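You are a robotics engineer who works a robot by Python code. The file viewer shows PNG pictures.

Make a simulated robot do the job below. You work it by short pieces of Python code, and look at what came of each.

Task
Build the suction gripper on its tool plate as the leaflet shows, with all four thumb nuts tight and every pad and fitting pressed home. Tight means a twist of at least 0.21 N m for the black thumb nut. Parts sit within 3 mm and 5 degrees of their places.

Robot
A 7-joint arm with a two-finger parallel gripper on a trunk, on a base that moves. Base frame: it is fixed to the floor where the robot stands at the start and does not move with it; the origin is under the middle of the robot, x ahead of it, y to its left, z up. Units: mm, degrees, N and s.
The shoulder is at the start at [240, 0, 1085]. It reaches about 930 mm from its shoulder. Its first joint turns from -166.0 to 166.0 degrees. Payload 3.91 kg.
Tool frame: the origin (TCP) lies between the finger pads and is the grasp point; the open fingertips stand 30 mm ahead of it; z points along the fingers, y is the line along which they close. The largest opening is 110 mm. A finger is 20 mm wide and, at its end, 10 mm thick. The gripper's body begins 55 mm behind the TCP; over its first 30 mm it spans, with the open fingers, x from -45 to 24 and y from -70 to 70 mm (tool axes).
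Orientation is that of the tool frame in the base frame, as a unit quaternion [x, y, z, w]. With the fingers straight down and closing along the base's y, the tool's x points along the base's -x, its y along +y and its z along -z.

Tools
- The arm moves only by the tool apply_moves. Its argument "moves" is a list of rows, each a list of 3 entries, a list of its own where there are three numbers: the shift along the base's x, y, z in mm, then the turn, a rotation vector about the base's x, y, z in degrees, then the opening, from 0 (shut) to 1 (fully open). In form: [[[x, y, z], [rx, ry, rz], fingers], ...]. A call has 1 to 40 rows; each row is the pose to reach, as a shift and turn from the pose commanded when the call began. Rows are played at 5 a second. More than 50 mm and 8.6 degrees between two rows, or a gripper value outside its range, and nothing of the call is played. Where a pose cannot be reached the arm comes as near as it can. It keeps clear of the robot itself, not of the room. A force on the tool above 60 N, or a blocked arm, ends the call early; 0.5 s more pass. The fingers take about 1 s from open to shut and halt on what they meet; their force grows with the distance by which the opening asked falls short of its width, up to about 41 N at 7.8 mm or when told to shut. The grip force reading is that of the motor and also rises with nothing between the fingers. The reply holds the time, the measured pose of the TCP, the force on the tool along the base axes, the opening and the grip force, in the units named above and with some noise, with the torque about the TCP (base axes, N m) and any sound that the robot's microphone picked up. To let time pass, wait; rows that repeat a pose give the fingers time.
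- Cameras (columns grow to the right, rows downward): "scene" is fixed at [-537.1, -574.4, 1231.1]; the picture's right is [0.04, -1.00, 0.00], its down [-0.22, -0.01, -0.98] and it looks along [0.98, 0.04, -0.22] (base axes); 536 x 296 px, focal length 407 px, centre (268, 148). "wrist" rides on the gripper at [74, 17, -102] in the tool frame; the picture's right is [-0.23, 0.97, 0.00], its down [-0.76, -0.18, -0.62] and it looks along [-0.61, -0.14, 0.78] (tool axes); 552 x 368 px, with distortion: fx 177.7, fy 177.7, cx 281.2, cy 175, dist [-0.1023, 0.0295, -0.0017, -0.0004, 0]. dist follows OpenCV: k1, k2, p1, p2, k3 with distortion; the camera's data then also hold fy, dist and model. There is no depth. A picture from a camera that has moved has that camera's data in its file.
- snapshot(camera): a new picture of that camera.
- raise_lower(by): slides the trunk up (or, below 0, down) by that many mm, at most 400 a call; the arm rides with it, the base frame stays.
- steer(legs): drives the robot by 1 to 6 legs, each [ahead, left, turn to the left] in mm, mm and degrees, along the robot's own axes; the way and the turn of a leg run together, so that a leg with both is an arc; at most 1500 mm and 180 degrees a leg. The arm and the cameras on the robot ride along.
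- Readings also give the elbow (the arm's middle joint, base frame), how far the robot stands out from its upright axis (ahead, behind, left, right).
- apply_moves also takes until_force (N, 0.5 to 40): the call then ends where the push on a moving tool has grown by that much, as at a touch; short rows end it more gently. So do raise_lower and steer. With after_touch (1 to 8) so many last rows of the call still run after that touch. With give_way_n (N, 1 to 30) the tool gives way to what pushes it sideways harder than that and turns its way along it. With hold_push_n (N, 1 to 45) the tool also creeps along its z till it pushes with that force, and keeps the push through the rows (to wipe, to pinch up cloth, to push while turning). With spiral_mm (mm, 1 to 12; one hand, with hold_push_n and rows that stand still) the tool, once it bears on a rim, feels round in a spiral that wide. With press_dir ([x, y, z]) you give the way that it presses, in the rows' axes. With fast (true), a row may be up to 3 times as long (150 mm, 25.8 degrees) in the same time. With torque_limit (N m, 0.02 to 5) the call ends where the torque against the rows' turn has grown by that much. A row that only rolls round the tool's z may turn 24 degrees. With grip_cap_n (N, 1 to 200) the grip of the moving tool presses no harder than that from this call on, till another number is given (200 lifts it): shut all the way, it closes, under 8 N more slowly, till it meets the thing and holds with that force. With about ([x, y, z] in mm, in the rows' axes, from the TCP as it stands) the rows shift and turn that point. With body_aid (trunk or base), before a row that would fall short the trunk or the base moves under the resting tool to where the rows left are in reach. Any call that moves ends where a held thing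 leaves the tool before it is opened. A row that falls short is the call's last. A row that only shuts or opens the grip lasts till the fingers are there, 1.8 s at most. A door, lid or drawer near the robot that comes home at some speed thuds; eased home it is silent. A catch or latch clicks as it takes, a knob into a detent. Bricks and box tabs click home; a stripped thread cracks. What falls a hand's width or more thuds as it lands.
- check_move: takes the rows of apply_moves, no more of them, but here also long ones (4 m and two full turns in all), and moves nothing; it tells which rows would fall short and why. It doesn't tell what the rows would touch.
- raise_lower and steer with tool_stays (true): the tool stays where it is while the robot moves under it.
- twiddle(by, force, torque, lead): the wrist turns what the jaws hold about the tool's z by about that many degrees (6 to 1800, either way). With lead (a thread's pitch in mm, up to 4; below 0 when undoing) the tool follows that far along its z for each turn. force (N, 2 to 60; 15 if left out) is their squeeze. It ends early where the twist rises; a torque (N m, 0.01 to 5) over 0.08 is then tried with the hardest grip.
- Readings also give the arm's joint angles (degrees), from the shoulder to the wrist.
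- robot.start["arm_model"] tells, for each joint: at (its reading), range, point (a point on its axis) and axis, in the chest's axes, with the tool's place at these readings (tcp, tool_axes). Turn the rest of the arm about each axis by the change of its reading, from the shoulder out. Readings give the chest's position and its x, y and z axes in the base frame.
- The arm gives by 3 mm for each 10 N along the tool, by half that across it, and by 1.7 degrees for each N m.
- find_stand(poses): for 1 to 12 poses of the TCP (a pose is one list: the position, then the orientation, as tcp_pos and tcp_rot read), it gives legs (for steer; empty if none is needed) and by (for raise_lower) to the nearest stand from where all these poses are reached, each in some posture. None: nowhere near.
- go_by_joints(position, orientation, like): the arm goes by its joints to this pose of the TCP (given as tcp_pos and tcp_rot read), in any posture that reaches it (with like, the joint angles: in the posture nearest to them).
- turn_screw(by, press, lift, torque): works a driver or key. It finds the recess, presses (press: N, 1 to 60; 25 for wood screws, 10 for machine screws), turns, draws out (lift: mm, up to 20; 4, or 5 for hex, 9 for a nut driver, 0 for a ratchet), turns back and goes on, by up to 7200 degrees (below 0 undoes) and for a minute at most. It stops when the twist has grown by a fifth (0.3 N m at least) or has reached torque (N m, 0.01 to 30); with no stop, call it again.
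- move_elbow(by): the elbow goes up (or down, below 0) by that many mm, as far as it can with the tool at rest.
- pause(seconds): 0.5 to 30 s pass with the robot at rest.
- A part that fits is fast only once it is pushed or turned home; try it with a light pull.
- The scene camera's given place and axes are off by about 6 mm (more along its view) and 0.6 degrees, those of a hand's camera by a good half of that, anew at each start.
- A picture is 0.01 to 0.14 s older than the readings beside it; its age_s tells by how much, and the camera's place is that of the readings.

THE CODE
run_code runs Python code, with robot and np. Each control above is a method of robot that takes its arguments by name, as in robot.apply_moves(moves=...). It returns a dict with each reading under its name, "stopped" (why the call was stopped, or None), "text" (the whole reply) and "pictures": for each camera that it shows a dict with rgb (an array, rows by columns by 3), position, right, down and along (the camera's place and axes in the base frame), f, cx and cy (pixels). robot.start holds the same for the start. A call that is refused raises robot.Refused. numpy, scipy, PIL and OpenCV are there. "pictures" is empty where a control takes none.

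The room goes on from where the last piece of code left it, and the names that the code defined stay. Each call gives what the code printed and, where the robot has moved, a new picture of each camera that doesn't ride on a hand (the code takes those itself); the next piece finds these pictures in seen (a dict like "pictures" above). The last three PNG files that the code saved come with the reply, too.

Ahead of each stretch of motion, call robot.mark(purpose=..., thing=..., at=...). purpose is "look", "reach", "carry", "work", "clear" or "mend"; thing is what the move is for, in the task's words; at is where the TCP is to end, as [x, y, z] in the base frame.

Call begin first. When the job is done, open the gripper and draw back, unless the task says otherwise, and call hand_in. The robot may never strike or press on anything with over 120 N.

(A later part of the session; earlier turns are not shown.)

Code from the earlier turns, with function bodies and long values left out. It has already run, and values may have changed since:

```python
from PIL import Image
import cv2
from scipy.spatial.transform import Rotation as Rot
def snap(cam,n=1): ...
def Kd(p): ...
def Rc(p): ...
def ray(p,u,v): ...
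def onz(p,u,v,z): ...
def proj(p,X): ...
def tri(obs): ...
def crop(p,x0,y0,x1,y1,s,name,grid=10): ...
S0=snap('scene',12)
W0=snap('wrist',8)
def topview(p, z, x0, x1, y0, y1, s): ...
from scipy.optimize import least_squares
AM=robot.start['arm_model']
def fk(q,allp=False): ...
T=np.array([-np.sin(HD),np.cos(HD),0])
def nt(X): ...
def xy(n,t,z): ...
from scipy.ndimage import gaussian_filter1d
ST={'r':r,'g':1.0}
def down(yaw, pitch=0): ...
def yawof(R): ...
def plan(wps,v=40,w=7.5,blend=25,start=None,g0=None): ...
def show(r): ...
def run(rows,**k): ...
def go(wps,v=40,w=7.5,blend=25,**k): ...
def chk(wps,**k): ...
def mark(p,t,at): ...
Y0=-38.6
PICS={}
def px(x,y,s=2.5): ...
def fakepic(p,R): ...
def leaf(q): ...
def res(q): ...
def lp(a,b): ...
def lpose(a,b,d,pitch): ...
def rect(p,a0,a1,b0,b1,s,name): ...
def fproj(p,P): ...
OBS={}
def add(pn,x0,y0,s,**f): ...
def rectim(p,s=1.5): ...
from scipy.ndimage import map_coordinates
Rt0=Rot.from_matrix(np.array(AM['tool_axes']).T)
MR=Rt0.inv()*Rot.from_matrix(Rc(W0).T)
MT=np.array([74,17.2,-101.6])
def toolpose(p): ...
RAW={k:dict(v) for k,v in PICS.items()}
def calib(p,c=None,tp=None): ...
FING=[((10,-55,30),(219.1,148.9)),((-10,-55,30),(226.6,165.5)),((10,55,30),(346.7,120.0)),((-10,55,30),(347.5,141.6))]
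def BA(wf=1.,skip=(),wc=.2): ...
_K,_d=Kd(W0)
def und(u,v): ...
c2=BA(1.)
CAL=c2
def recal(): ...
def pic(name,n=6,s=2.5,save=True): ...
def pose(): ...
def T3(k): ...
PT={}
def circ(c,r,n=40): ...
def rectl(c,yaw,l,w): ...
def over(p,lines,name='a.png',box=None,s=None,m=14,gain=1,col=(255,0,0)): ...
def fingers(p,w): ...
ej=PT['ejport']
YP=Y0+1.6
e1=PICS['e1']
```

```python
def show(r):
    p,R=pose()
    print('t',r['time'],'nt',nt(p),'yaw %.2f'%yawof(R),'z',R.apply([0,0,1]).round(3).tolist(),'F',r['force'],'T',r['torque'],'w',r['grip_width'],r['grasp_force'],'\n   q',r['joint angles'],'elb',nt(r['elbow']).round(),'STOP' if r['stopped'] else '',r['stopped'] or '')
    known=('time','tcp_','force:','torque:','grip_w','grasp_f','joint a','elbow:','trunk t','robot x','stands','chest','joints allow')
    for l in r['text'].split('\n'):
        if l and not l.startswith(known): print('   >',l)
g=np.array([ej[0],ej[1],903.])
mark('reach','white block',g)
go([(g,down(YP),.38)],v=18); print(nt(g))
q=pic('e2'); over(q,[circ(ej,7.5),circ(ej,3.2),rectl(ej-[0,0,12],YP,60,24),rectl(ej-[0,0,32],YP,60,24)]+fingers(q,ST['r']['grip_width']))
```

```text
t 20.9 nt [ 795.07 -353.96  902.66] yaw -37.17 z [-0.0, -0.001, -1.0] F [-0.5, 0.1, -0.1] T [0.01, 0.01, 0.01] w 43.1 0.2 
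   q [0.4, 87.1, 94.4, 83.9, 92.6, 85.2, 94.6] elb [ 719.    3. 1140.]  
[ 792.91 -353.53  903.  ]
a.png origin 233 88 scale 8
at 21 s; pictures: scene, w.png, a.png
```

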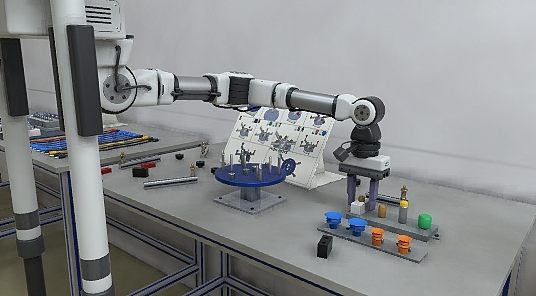

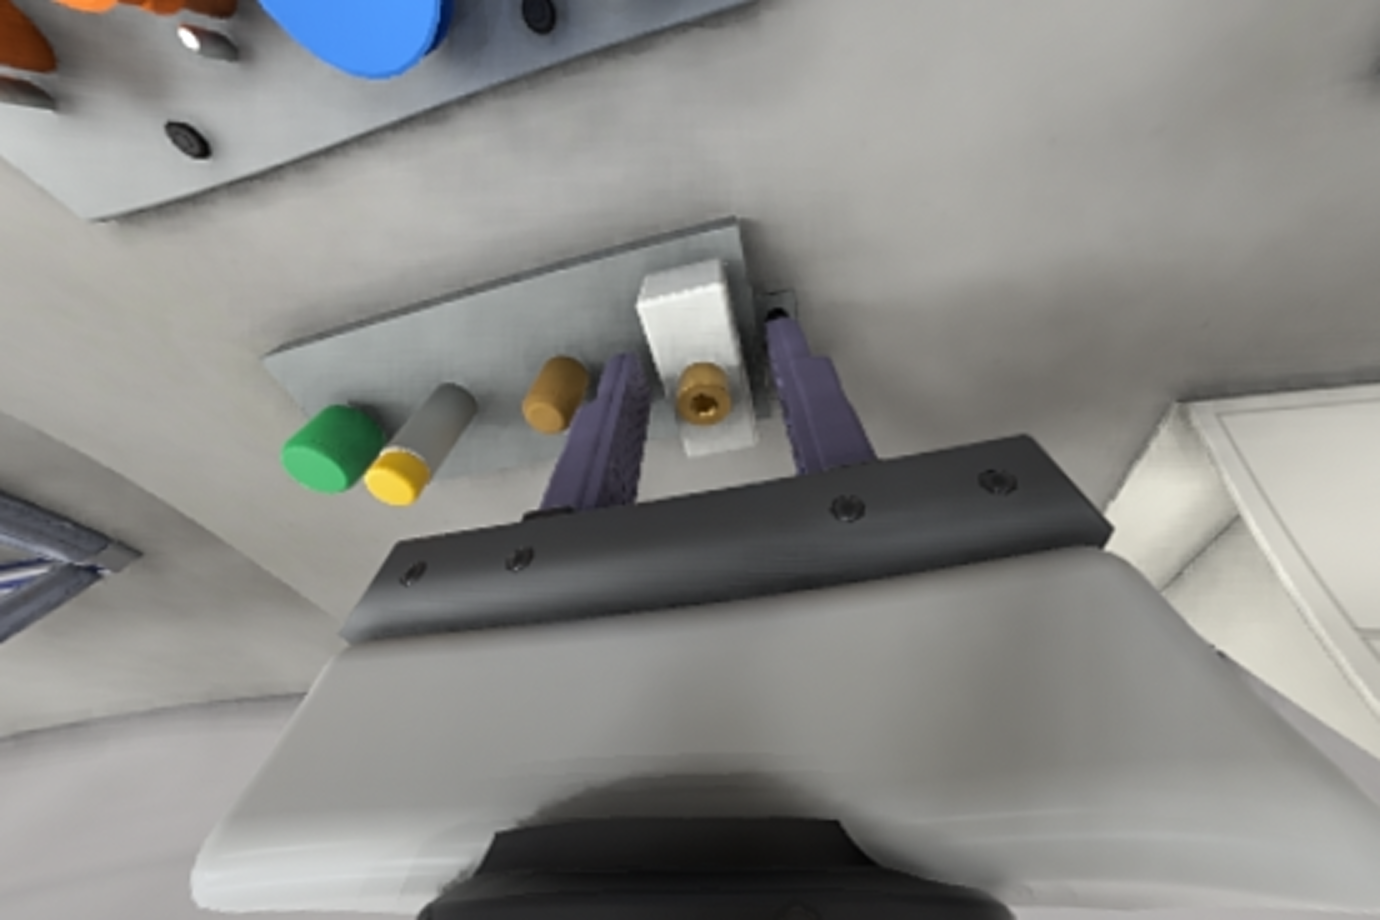

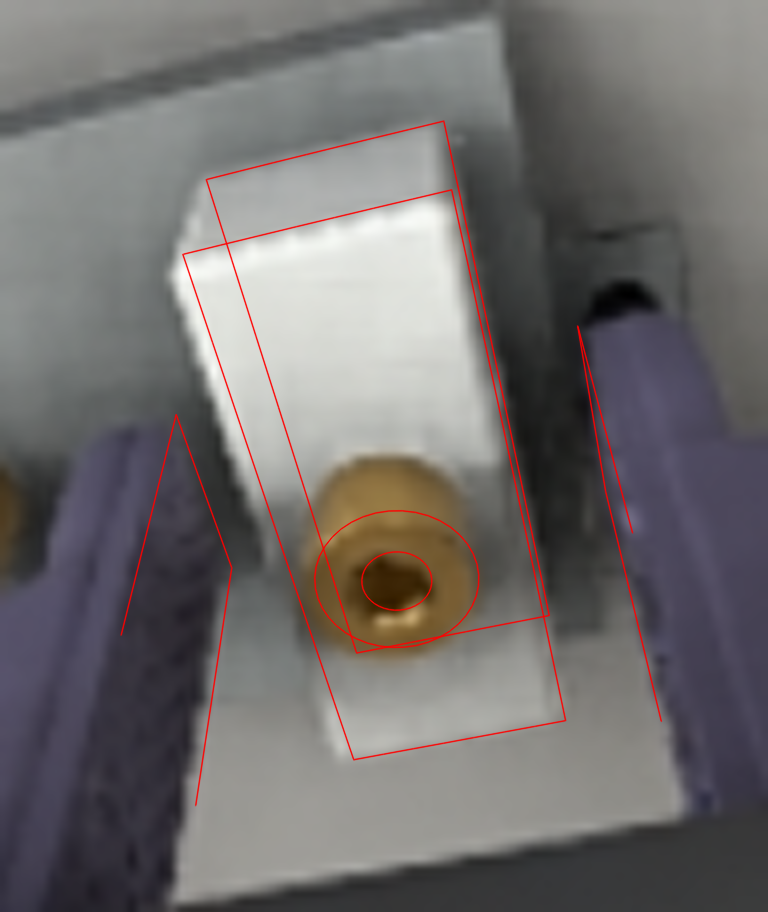

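```python
import time
for i in range(3):
    s=robot.snapshot(camera='wrist'); print(nt(toolpose(s['pictures']['wrist'])[0]),s['pictures']['wrist']['age_s'],s['text']); time.sleep(.3)
q=pic('e2',save=False); over(q,[circ(ej,7.5),circ(ej,3.2),rectl(ej-[0,0,12],YP,60,24),rectl(ej-[0,0,32],YP,60,24)]+fingers(q,41.8))
print(open('now.json').read()[:1500] if False else '')
```

```text
[ 795.07 -353.96  902.66] 0.032 taken
[ 795.07 -353.96  902.66] 0.032 taken
[ 795.07 -353.96  902.66] 0.032 taken
a.png origin 234 88 scale 8
at 21 s; pictures: a.png
```

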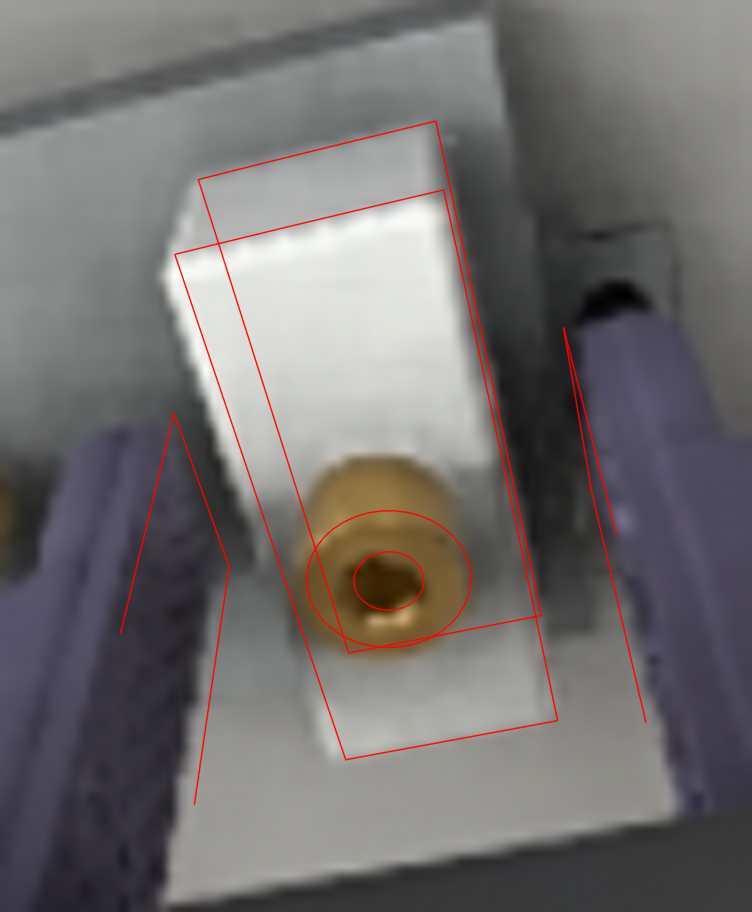

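```python
def pic(name,s=2.5,save=True):
    RAW[name]=robot.snapshot(camera='wrist')['pictures']['wrist']; p=PICS[name]=calib(RAW[name])
    if save: Image.fromarray(cv2.resize(p['rgb'],None,fx=s,fy=s,interpolation=cv2.INTER_CUBIC)).save('w.png')
    return p
def row(d=(0,0,0),g=None,rz=0): return [[float(x) for x in d],[0,0,float(rz)],float(ST['g'] if g is None else g)]
d=xy(-1.2,-.2,0)
run([row(d,.38),row(d,0)])
q=pic('e3',save=False)
mark('carry','white block',(PT['portC1']+PT['portC2'])/2+[0,0,35])
run([row((0,0,z)) for z in (3,8,16,28,42)])
q=pic('e4')
over(PICS['e3'],[circ(ej,7.5),circ(ej,3.2),rectl(ej-[0,0,12],YP,60,24)],'a.png',box=(230,80,330,200))
over(q,[q['tcp'][None]],'b.png',box=(230,60,330,200))
```

```text
t 22.1 nt [ 794.23 -354.38  902.95] yaw -37.10 z [-0.001, -0.002, -1.0] F [-0.5, -0.4, -0.5] T [0.0, 0.0, 0.0] w 24.8 40.9 
   q [0.5, 87.0, 94.4, 83.9, 92.6, 85.1, 94.5] elb [ 721.   -2. 1139.]  
t 23.6 nt [ 793.13 -351.68  946.18] yaw -37.13 z [-0.001, -0.004, -1.0] F [-0.4, -0.5, 0.0] T [0.01, 0.01, -0.01] w 24.8 41.2 
   q [0.0, 90.4, 91.7, 84.9, 89.6, 88.2, 94.2] elb [ 721.    3. 1162.]  
a.png origin 230 80 scale 8
b.png origin 230 60 scale 7
at 24 s; pictures: scene, w.png, a.png, b.png
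```

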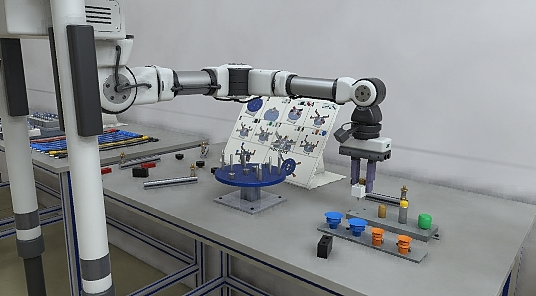

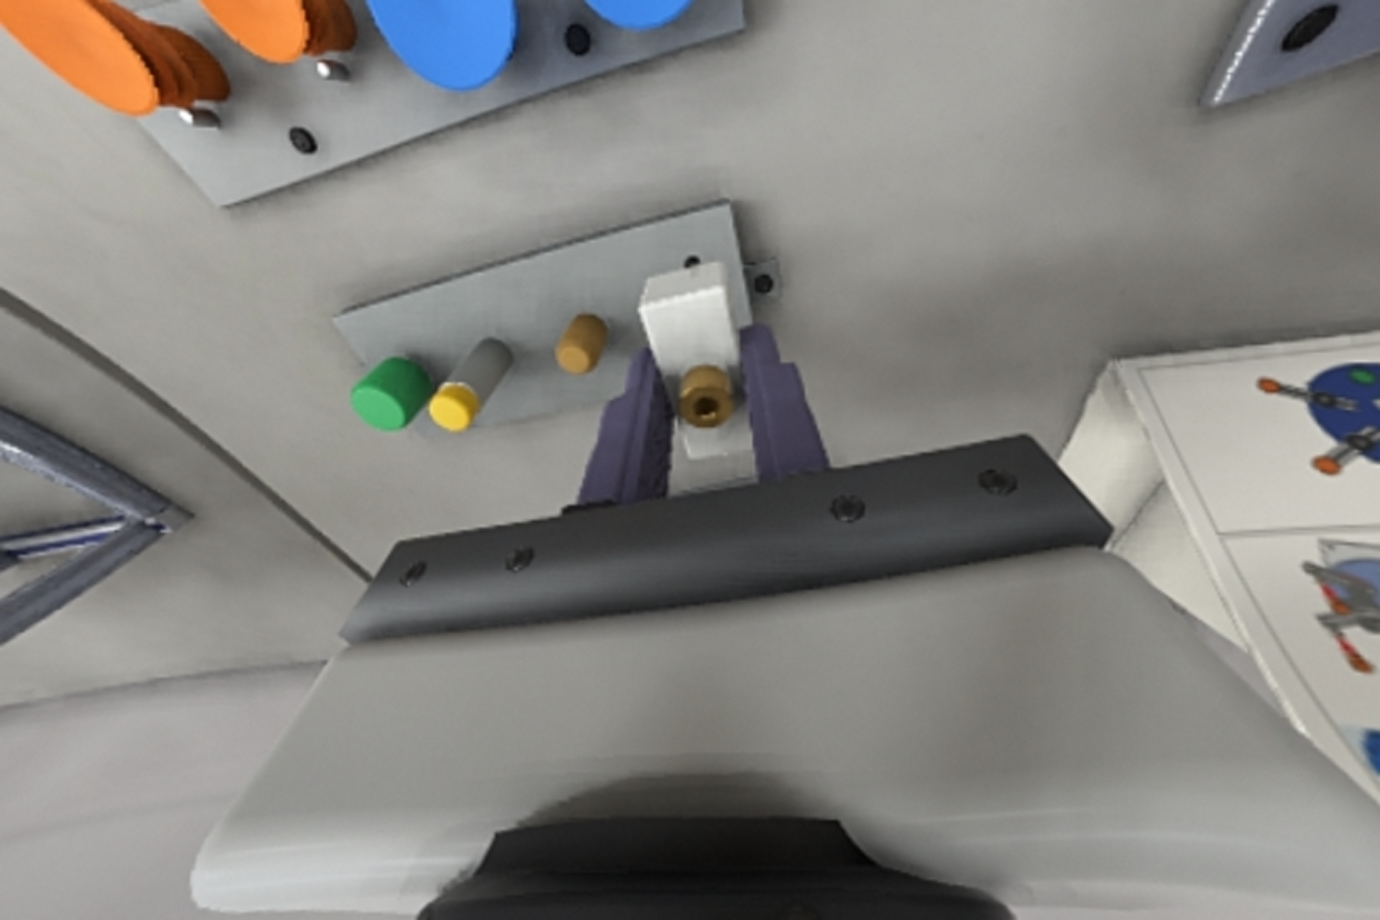

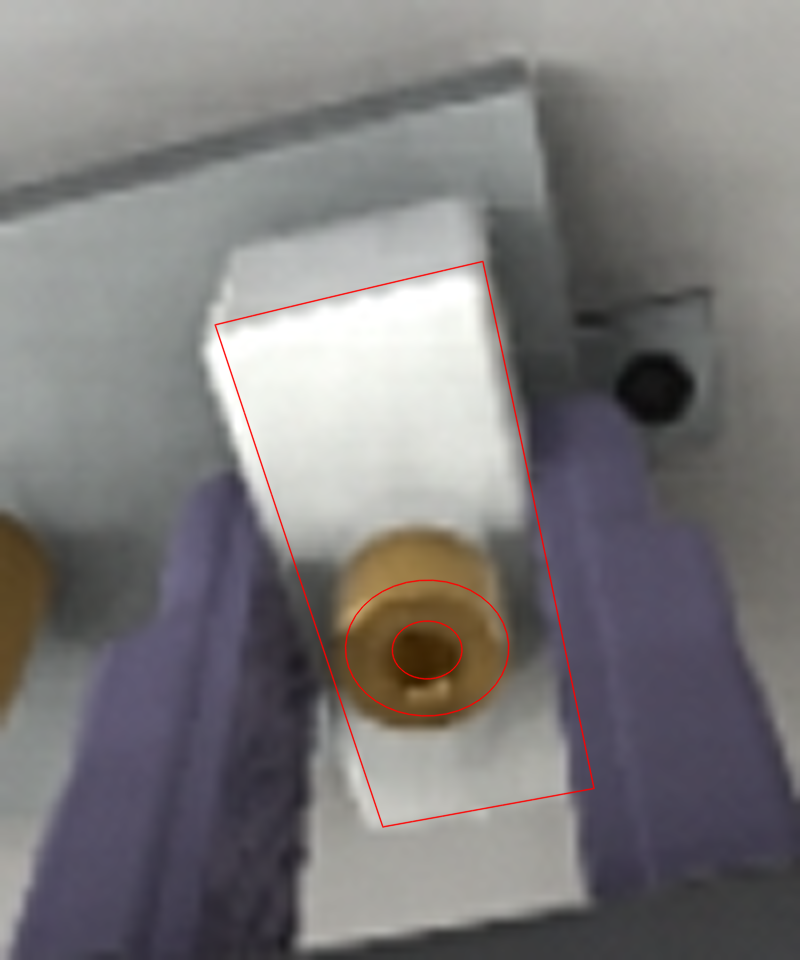

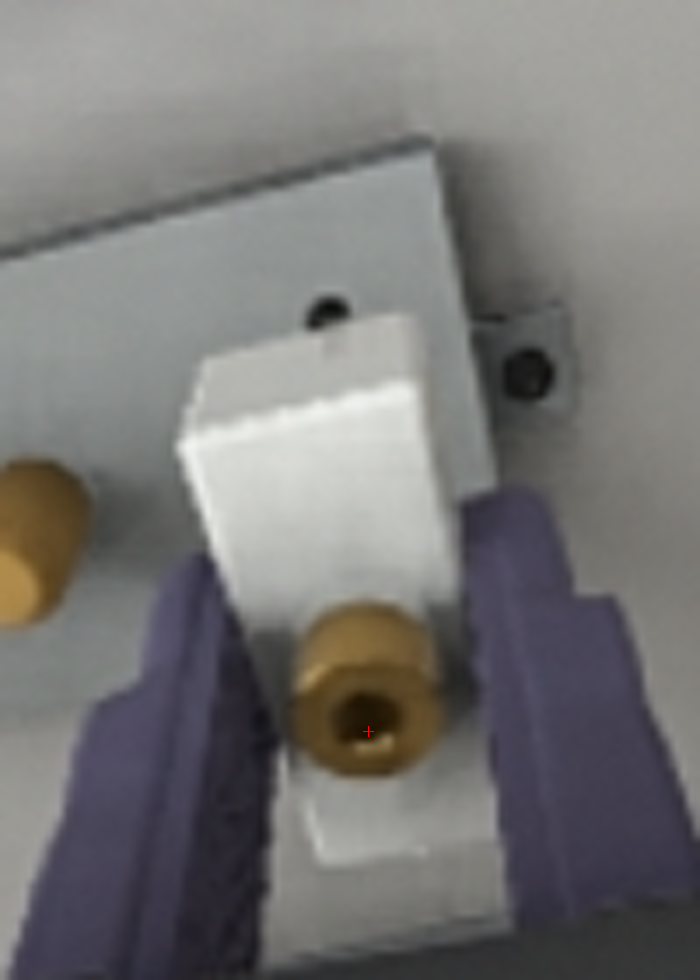

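```python
e4=PICS['e4']
def intool(p,uv,z):
    q=calib(p,None,(np.zeros(3),Rot.identity())); return onz(q,*uv,z)
def cp(x0,y0,s,X,Y): return (x0+(X+.5)/s-.5,y0+(Y+.5)/s-.5)
print('port in tool',intool(RAW['e4'],cp(230,60,7,367,718),2.0),intool(RAW['e4'],cp(230,60,7,178,446),14),intool(RAW['e4'],cp(230,60,7,416,381),14),intool(RAW['e4'],cp(230,60,7,319,868),14))
print('r2screw',nt(onz(e4,*cp(230,60,7,528,375),PT['r2screw'][2])),nt(PT['r2screw']),'hole',nt(onz(e4,*cp(230,60,7,328,316),868)))
crop(seen['scene'],335,160,395,220,14,'b.png')
PC=(PT['portC1']+PT['portC2'])/2
tgt=np.array([PC[0],PC[1],1000])
mark('carry','white block',[PC[0],PC[1],977])
go([(xy(770,-300,1040),),(tgt+[0,0,50]-T*25,),(tgt,down(YP))],v=36)
q=pic('e5')
```

```text
port in tool [ 0.35 -0.01  2.  ] [ 29.31 -12.8   14.  ] [30.22 12.03 14.  ] [-28.97 -13.15  14.  ]
r2screw [ 792.57 -324.92  855.45] [ 792.57 -325.78  855.45] hole [ 773.26 -353.15  868.  ]
t 26.6 nt [ 684.81  -85.15 1000.45] yaw -37.04 z [-0.002, -0.003, -1.0] F [0.0, -0.9, -0.7] T [0.01, 0.03, -0.02] w 24.8 40.6 
   q [-45.9, 90.6, 82.4, 133.7, 84.4, 94.9, 91.0] elb [ 636.  271. 1170.]
at 27 s; pictures: scene, b.png, w.png
```

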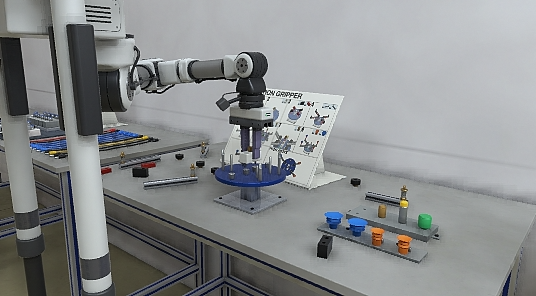

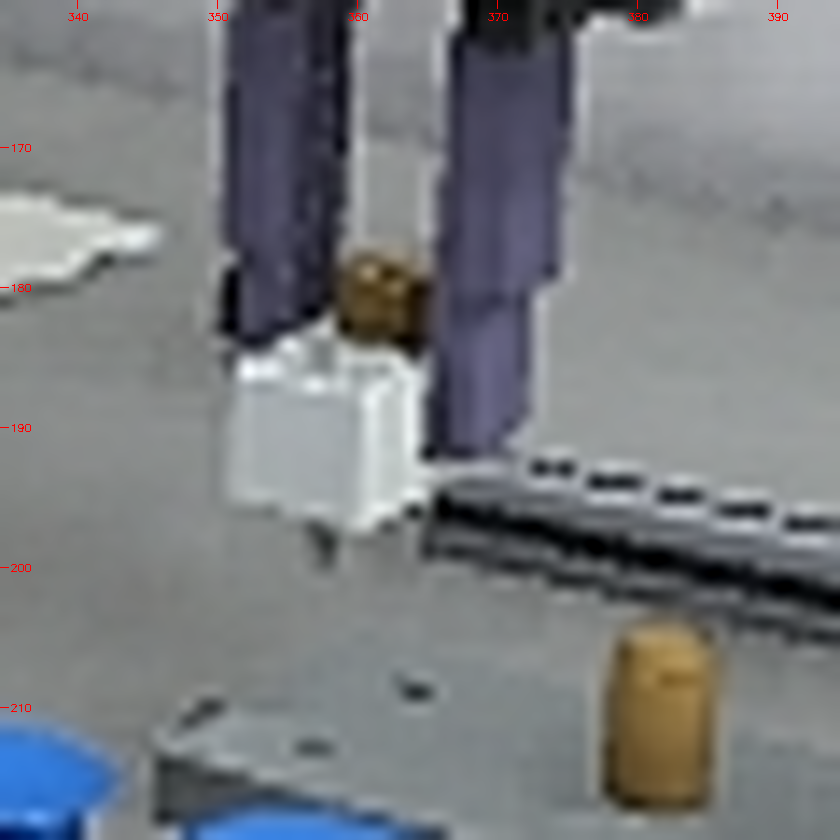

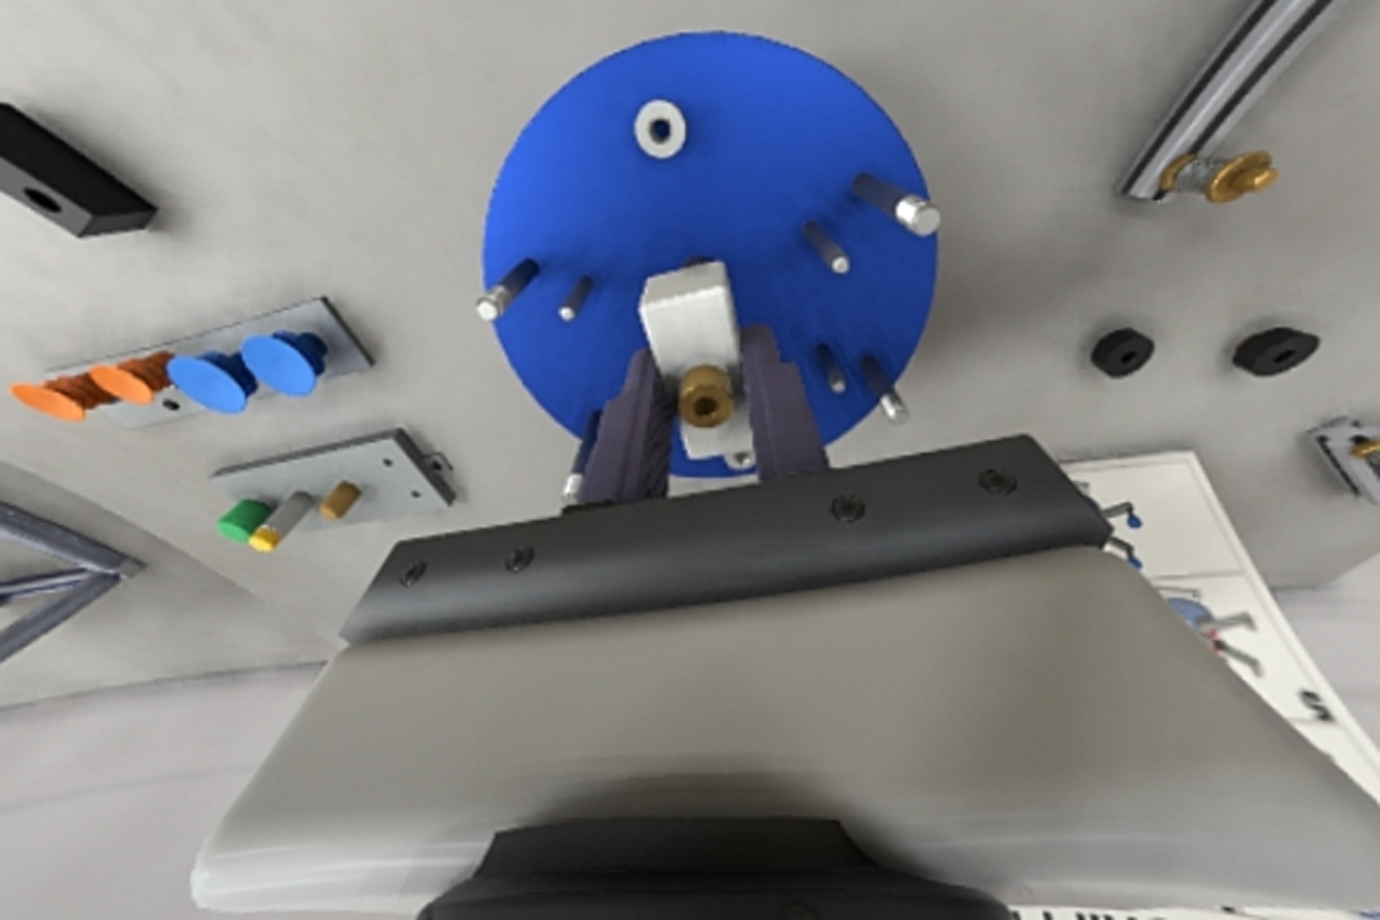

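```python
def edges(p,curve,chan,sign=0,rng=3,minc=8,closed=True):
    # curve: Nx3 points; returns found edge pixels, normals, ok. sign>0: chan falls outward
    u=fproj(p,curve); d=np.roll(u,-1,0)-np.roll(u,1,0) if closed else np.gradient(u,axis=0)
    n=np.stack([d[:,1],-d[:,0]],1); n/=np.linalg.norm(n,axis=1)[:,None]+1e-9
    if closed and np.mean(np.sum(n*(u-u.mean(0)),1))<0: n=-n
    s=np.arange(-rng-1,rng+1.01,.25); Q=u[:,None]+n[:,None]*s[None,:,None]
    v=map_coordinates(chan,[Q[...,1],Q[...,0]],order=3,mode='nearest')
    g=-gaussian_filter1d(v,2,axis=1,order=1)*4; g=g*sign if sign else abs(g)
    i=g[:,4:-4].argmax(1)+4; k=np.arange(len(u)); a,b,c=g[k,i-1],g[k,i],g[k,i+1]
    off=s[i]+.25*np.clip(.5*(a-c)/(a-2*b+c-1e-9),-1,1)
    ok=(b>minc)&(i>4)&(i<len(s)-5)&(u[:,0]>3)&(u[:,0]<548)&(u[:,1]>3)&(u[:,1]<245-u[:,0]*.17)
    return u+n*off[:,None],n,ok
def ring(c,r,n=48): return circ(c,r,n)[:-1]
def blue(p): a=p['rgb'].astype(float); return a[...,2]-a[...,0]
def red(p): return p['rgb'][...,0].astype(float)
def gray(p): return p['rgb'].astype(float).mean(2)
def pf(PL,a,b,z):  # plate frame -> base
    y=np.radians(PL[2]); return np.array([PL[0]+a*np.cos(y)-b*np.sin(y),PL[1]+a*np.sin(y)+b*np.cos(y),PL[3]+z])
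def platecurves(PL,ports=(0,1,2,3)):
    # PL: x,y,yaw,ztop,R,porth,portr,a1,a2
    C=[(ring(pf(PL,0,0,0),PL[4],160),blue,1,15)]
    for i,a in enumerate((-PL[8],-PL[7],PL[7],PL[8])):
        if i in ports: C.append((ring(pf(PL,a,0,PL[5]),PL[6],32),red,1,35))
    return C
VIS={'o1':(0,1,2,3),'o2':(1,2,3),'o3':(1,2,3),'e5':(0,)}
def shifted(p,d): q=dict(p); q['position']=p['position']+d; return q
PL=np.array([PC[0],PC[1],YP,932,100,10,8,18,70])
names=list(VIS); x=np.concatenate([PL,np.zeros(3*len(names))])
for it,rng in enumerate((7,4,2,1.5)):
    E={n:[edges(shifted(PICS[n],x[9+3*i:12+3*i]),c,ch(PICS[n]),sg,rng if j==0 else min(rng,2.5),mc) for j,(c,ch,sg,mc) in enumerate(platecurves(x[:9],VIS[n]))] for i,n in enumerate(names)}
    def f(x):
        e=[x[9:]/.5*.3*3]
        for i,n in enumerate(names):
            for (c,*_),(u,nn,ok) in zip(platecurves(x[:9],VIS[n]),E[n]): e.append(np.sum((fproj(shifted(PICS[n],x[9+3*i:12+3*i]),c)-u)*nn,1)[ok])
        return np.concatenate(e)
    s=least_squares(f,x,loss='cauchy',f_scale=.5); x=s.x
    print(nt([x[0],x[1],x[3]]),x[2]-Y0,x[4:9],nt(x[9:].reshape(-1,3)).ravel(),np.median(abs(s.fun)))
PL=x[:9]
over(shifted(PICS['e5'],x[-3:]),[c[0] for c in platecurves(PL,(0,3))]+[PT[k][None] for k in PT if k[:3] in('stu','pin')])
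```

```text
[686.63 -84.87 928.71] 1.5459873083199582 [94.27 12.76  8.03 17.97 70.02] [ 0.1   0.12 -1.06  0.13  0.31  1.58  0.28 -0.62  0.68  0.67 -1.15 -0.08] 0.12065151532320476
[686.56 -84.91 928.54] 1.5452162346981595 [94.12 12.5   8.04 17.96 70.16] [ 0.05  0.17 -1.56  0.13  0.22  0.97  0.25 -0.6   0.14  0.33 -1.16 -0.3 ] 0.12000850256535178
[686.56 -84.91 928.54] 1.5469299232940017 [94.12 12.5   8.04 17.96 70.16] [ 0.05  0.17 -1.55  0.13  0.22  0.98  0.25 -0.6   0.14  0.33 -1.16 -0.29] 0.12132261989338881
[686.56 -84.91 928.54] 1.5468552071213963 [94.12 12.5   8.04 17.96 70.16] [ 0.05  0.17 -1.55  0.13  0.22  0.98  0.25 -0.6   0.14  0.33 -1.16 -0.29] 0.12128517451403514
a.png origin 178 0 scale 4
at 27 s; pictures: a.png
```

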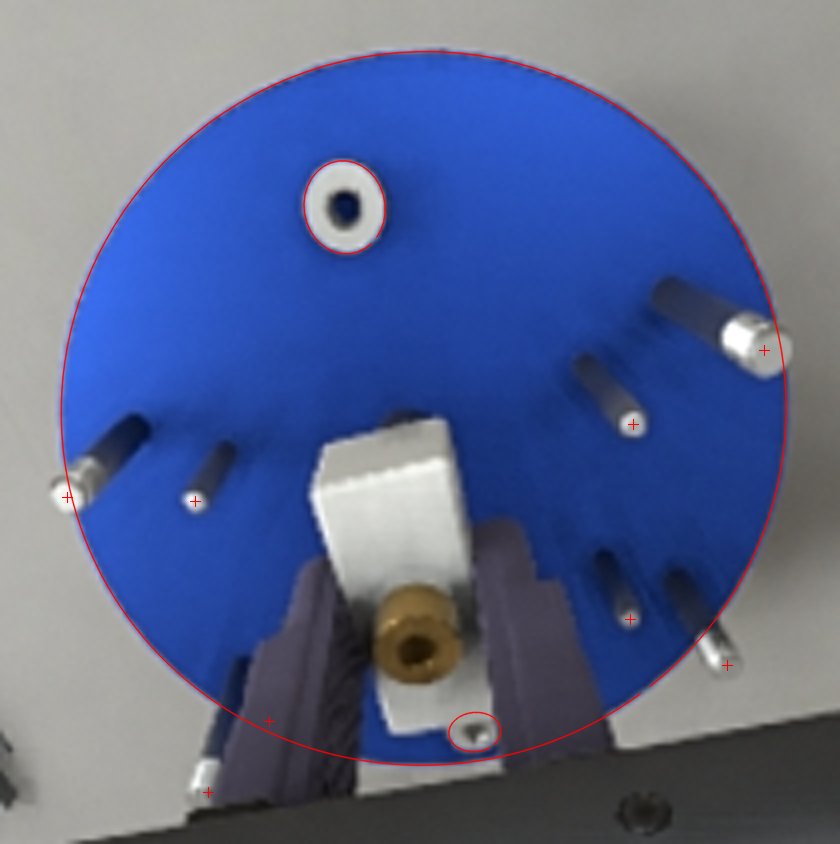

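```python
def locate(p,ports=(0,),dbg=False):
    d=np.zeros(3)
    for rng in (4,2,1.5):
        C=platecurves(PL,ports); E=[edges(shifted(p,d),c,ch(p),sg,rng if j==0 else min(rng,3),mc) for j,(c,ch,sg,mc) in enumerate(C)]
        f=lambda d:np.concatenate([d*.3]+[np.sum((fproj(shifted(p,d),c[0])-u)*nn,1)[ok] for c,(u,nn,ok) in zip(C,E)])
        s=least_squares(f,d,loss='cauchy',f_scale=.4); d=s.x
    print('   locate',nt(d),'n',len(s.fun),'med %.2f'%np.median(abs(s.fun)))
    q=shifted(p,d); q['tcp']=p['tcp']+d; q['d']=d
    return q
def nudge(d,n=2,rv=(0,0,0),g=None,**k):
    return run([[(np.array(d)*(i+1)/n).tolist(),(np.array(rv,float)*(i+1)/n).tolist(),ST['g'] if g is None else g] for i in range(n)],**k)
q=locate(PICS['e5']); off=np.array([.35,0,45])
err=pf(PL,0,0,17)-(q['tcp']+q['R'].apply(off)); print(nt(err))
nudge(err,3)
q=locate(pic('e6',save=False)); err=pf(PL,0,0,12.5)-(q['tcp']+q['R'].apply(off)); print(nt(err))
```

```text
locate [ 0.33 -1.16 -0.32] n 160 med 0.10
[ 1.78  1.57 -9.58]
t 27.4 nt [688.41 -85.19 991.22] yaw -37.08 z [0.002, -0.002, -1.0] F [-0.3, -0.4, 0.1] T [-0.01, 0.05, -0.03] w 24.8 41.2 
   q [-46.1, 90.0, 83.8, 133.5, 85.9, 94.4, 91.6] elb [ 633.  272. 1166.]  
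   locate [-0.77 -0.44 -0.33] n 160 med 0.08
[-0.87  0.76 -4.85]
at 27 s; pictures: scene
```

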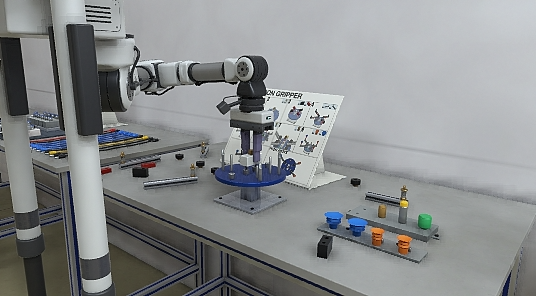

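```python
mark('work','white block',pf(PL,0,0,47))
e=err*[1,1,0]
run([row(e+[0,0,-z]) for z in (1.5,3,5,7,9,11,13,15,17)],until_force=5)
q=locate(pic('e7')); print(nt(q['tcp']),nt(pf(PL,0,0,12.5)-(q['tcp']+q['R'].apply(off))))
```

```text
t 29.3 nt [687.34 -84.33 982.47] yaw -37.04 z [-0.002, -0.003, -1.0] F [-1.8, -0.4, -3.6] T [-0.03, -0.02, 0.02] w 24.8 41.2 
   q [-46.4, 89.4, 85.3, 133.9, 87.3, 93.6, 91.6] elb [ 632.  272. 1163.] STOP stopped in row 7: the force on the tool changed by as much as was asked; the commanded pose now lies on the row's line, as far along as the tool got
   > heard: snap
   > stopped in row 7: the force on the tool changed by as much as was asked; the commanded pose now lies on the row's line, as far along as the tool got
   locate [-0.69 -0.32 -1.61] n 146 med 0.12
[686.66 -84.65 980.86] [ 0.25 -0.07  5.18]
at 29 s; pictures: scene, w.png
```

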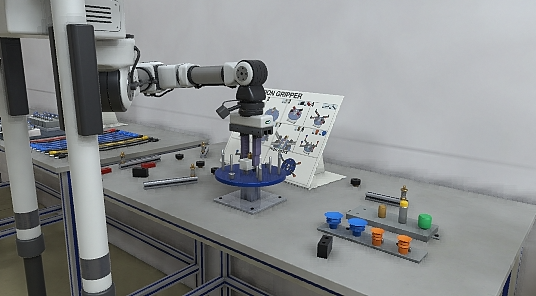

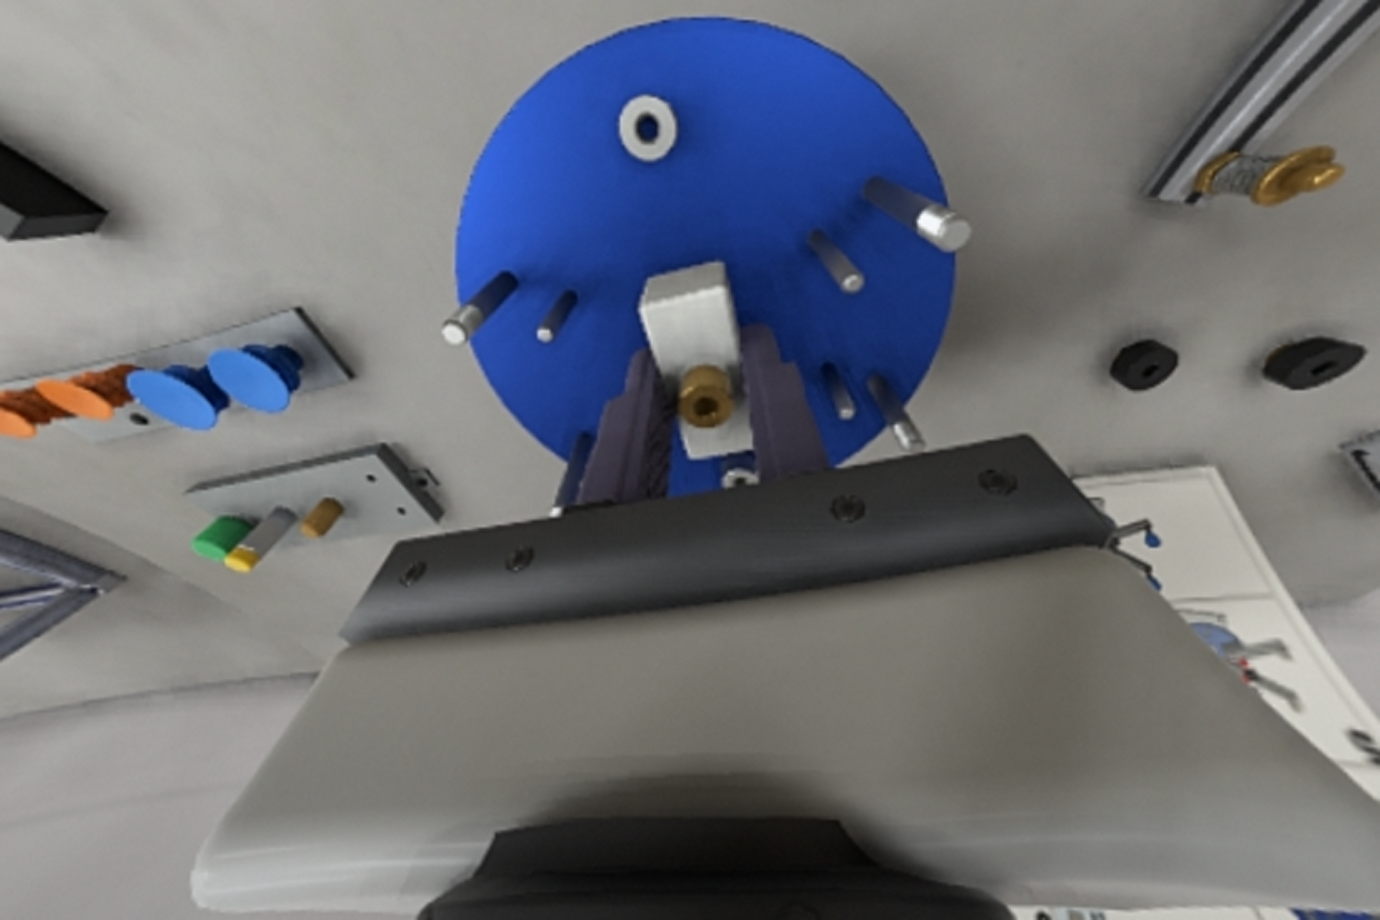

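```python
run([row([0,0,-z]) for z in (1.5,3,4.5,6,7.5,9,10.5,12)],until_force=22)
q=locate(pic('e8',save=False)); print(nt(q['tcp']))
over(q,[q['tcp'][None]],'a.png',box=(230,60,330,200))
crop(seen['scene'],205,130,295,200,12,'b.png')
```

```text
t 31.3 nt [687.35 -84.39 982.48] yaw -37.05 z [-0.003, -0.004, -1.0] F [-3.5, -0.5, 2.1] T [0.02, 0.01, 0.05] w 24.8 41.3 
   q [-46.4, 89.5, 85.4, 133.8, 87.2, 93.5, 91.7] elb [ 632.  272. 1163.] STOP stopped in row 7: the force on the tool changed by as much as was asked; the commanded pose now lies on the row's line, as far along as the tool got
   > stopped in row 7: the force on the tool changed by as much as was asked; the commanded pose now lies on the row's line, as far along as the tool got
   locate [-0.69 -0.24 -1.63] n 146 med 0.12
[686.66 -84.64 980.85]
a.png origin 230 60 scale 7
at 31 s; pictures: scene, a.png, b.png
```

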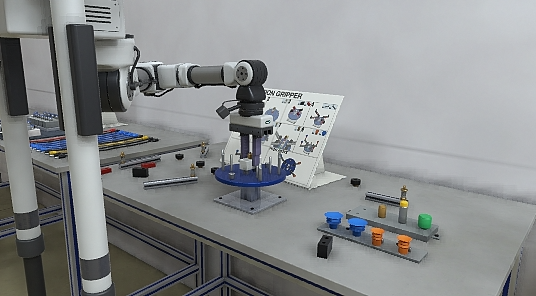

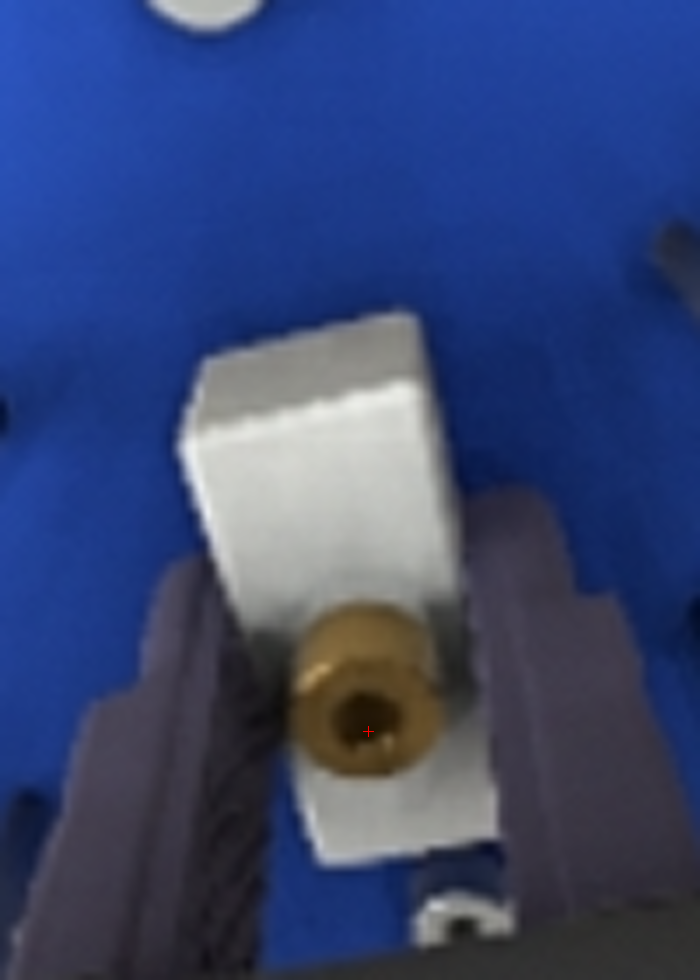

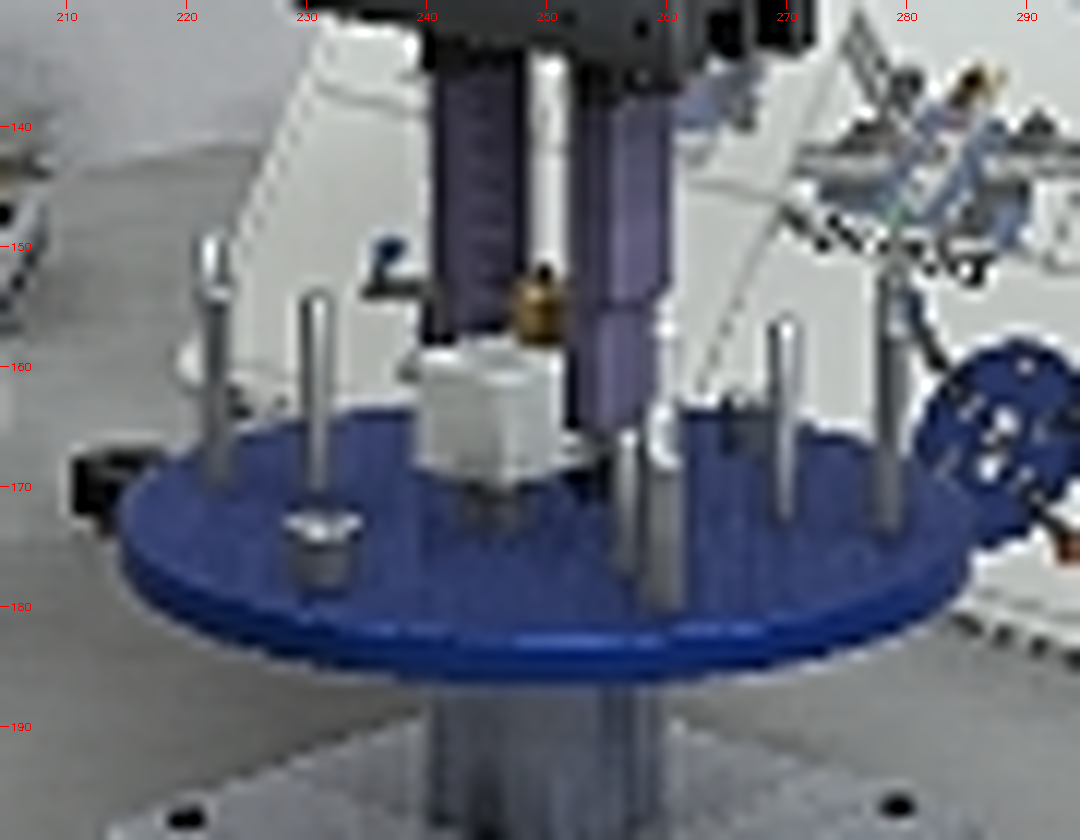

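```python
run([row([0,0,z]) for z in (1,2,3,4)],until_force=6)
print(nt(locate(pic('e9',save=False))['tcp']))
add('o3',0,0,2.5,b2h2=(219,38)); add('e5',0,0,2.5,b2h2=(42,198)); add('o2',0,0,2.5,b2h2=(43,84))
X,e=T3('b2h2'); print(nt(X),e); h1=onz(PICS['o1'],*OBS['b2h1']['o1'],X[2]); h2=onz(PICS['o1'],*OBS['b2h2']['o1'],X[2]); print(nt(h1),nt(h2),np.linalg.norm(h2-h1),np.degrees(np.arctan2(*(h2-h1)[1::-1])))
im=topview(PICS['o1'],X[2],h1[0]-40,h1[0]+60,h1[1]-50,h1[1]+50,8); Image.fromarray((255*(im/255.)**.5).astype('u1')).save('a.png')
```

```text
t 32.6 nt [687.32 -84.4  982.51] yaw -37.04 z [-0.002, -0.004, -1.0] F [-0.7, -0.4, -0.3] T [0.02, -0.02, -0.01] w 24.8 40.6 
   q [-46.4, 89.5, 85.4, 133.9, 87.3, 93.5, 91.5] elb [ 631.  271. 1161.] STOP stopped in row 4: the force on the tool changed by as much as was asked; the commanded pose now lies on the row's line, as far along as the tool got
   > stopped in row 4: the force on the tool changed by as much as was asked; the commanded pose now lies on the row's line, as far along as the tool got
   locate [-0.68 -0.27 -1.66] n 146 med 0.13
[686.64 -84.66 980.85]
[ 582.92 -390.56  877.01] [ 0.1 -0.7  0.2 -0.5  0.9  1.  -1.5  0.7]
[ 561.94 -398.98  877.01] [ 583.89 -391.34  877.01] 23.240811693870395 -19.3991705762348
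at 33 s; pictures: scene, a.png
```

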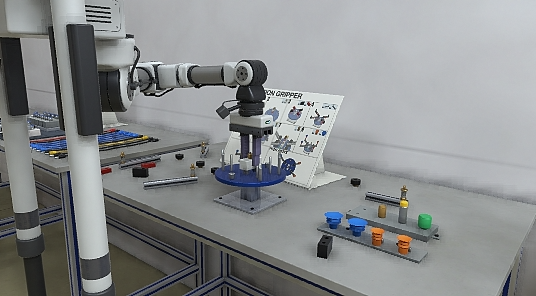

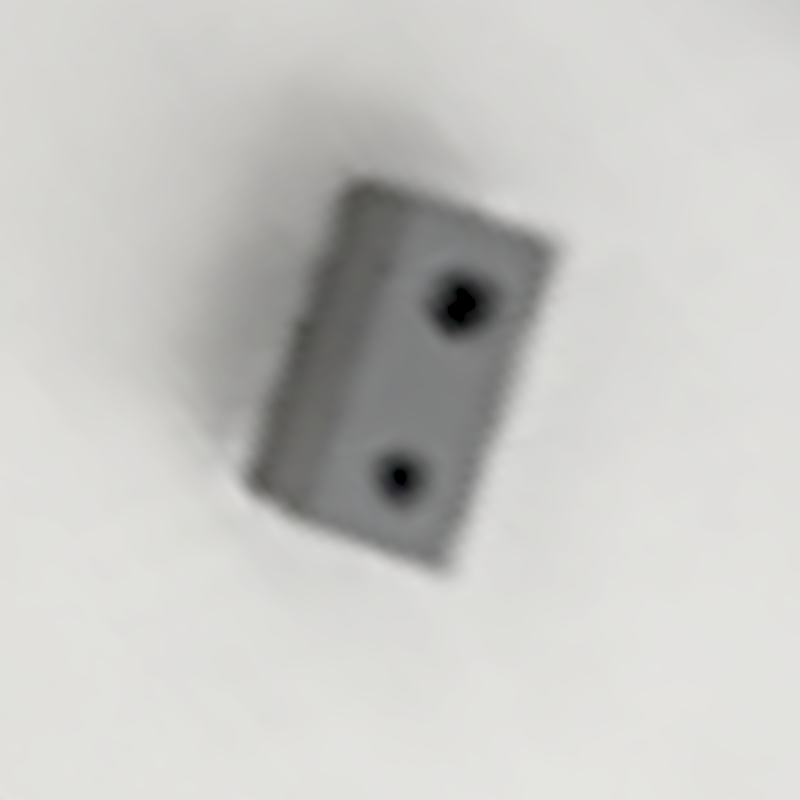

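```python
def G(w): return float(np.clip(w/110,0,1))
p,R=pose()
mark('clear','white block',p+[0,0,55])
run([row(g=G(38))])
c=(h1+h2)/2; yaw=-19.4
hov=np.array([c[0],c[1],935])
mark('reach','black spacer',[c[0],c[1],888])
go([(p+[0,0,62],),(xy(620,-260,1030),down(-28),G(42)),(hov+[0,0,25],down(yaw)),(hov,)],blend=20)
q=pic('s1'); over(q,[circ(h1,3.2),circ(h2,4.4),rectl(c,yaw,44,20)],gain=2)
```

```text
t 33.3 nt [686.14 -83.73 981.33] yaw -37.08 z [0.0, -0.004, -1.0] F [0.0, -0.4, -0.4] T [0.0, 0.03, 0.01] w 37.8 0.0 
   q [-46.5, 89.5, 85.4, 134.1, 87.3, 93.5, 91.5] elb [ 634.  274. 1160.]  
   > mean force: [0.22, -0.8, -0.16]
t 36.3 nt [ 574.24 -395.04  935.5 ] yaw -19.32 z [0.006, 0.004, -1.0] F [-0.1, 0.2, 0.5] T [0.04, 0.0, 0.01] w 41.6 0.0 
   q [10.7, 93.4, 95.5, 108.0, 88.4, 84.1, 43.0] elb [ 710.  -63. 1178.]  
a.png origin 251 90 scale 13
at 37 s; pictures: scene, w.png, a.png
```

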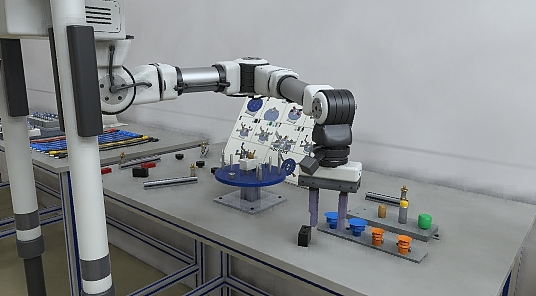

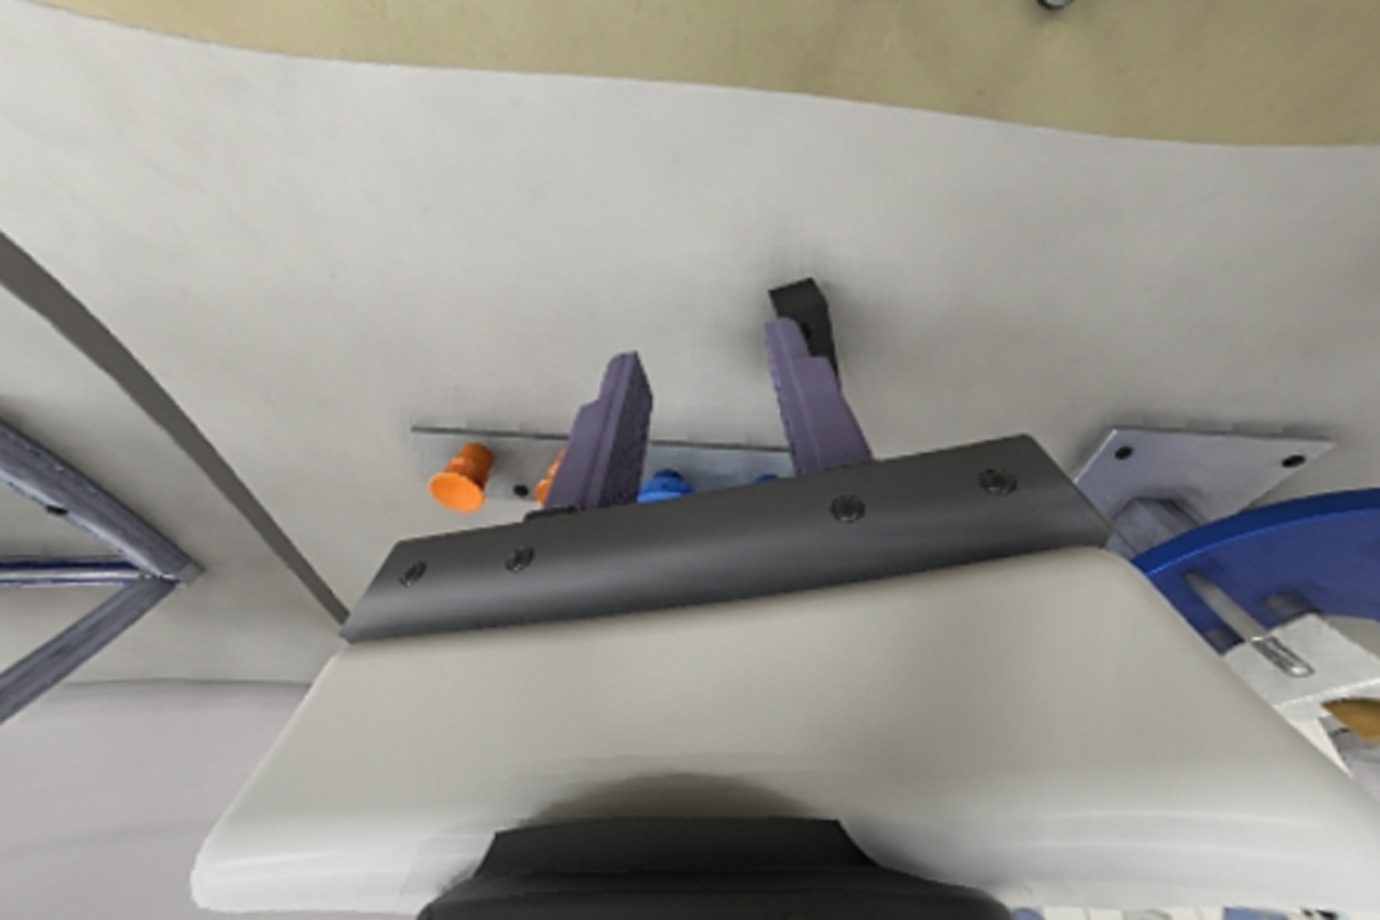

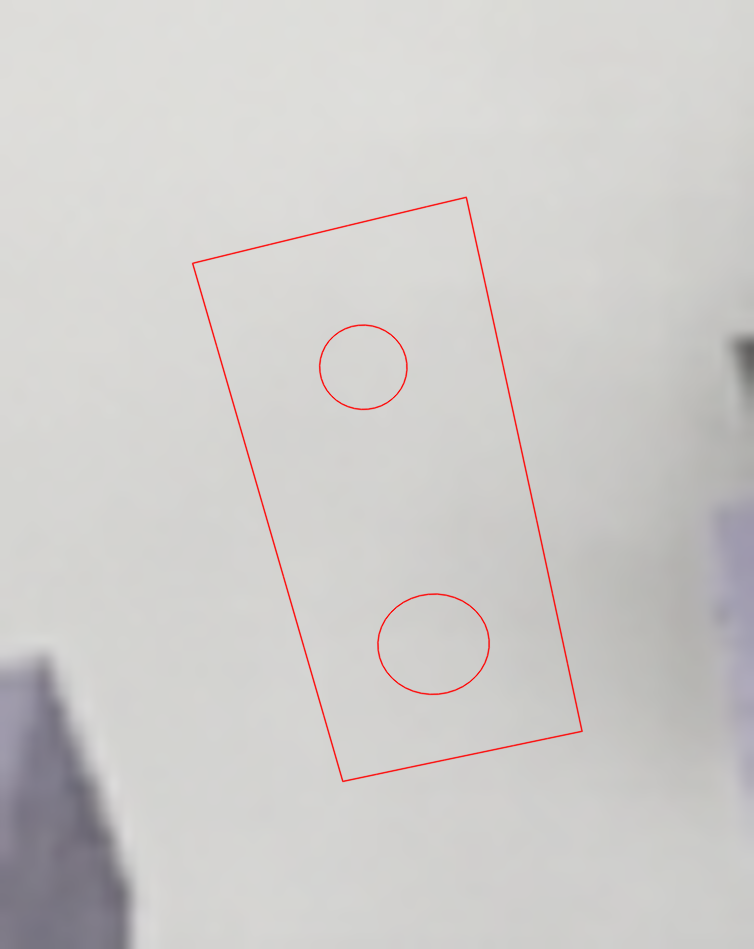

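```python
S1=robot.snapshot(camera='scene')['pictures']['scene']
a=np.concatenate([S0['rgb'][130:290,70:450],S1['rgb'][130:290,70:450]],0)
Image.fromarray(cv2.resize(a,None,fx=3.5,fy=3.5,interpolation=cv2.INTER_CUBIC)).save('a.png')
q=pic('s1',save=False)
over(q,[q['tcp'][None]],'b.png',box=(290,95,360,175),gain=2)
crop(S1,285,215,335,260,16,'c.png',5)
```

```text
b.png origin 290 95 scale 12
at 37 s; pictures: a.png, b.png, c.png
```

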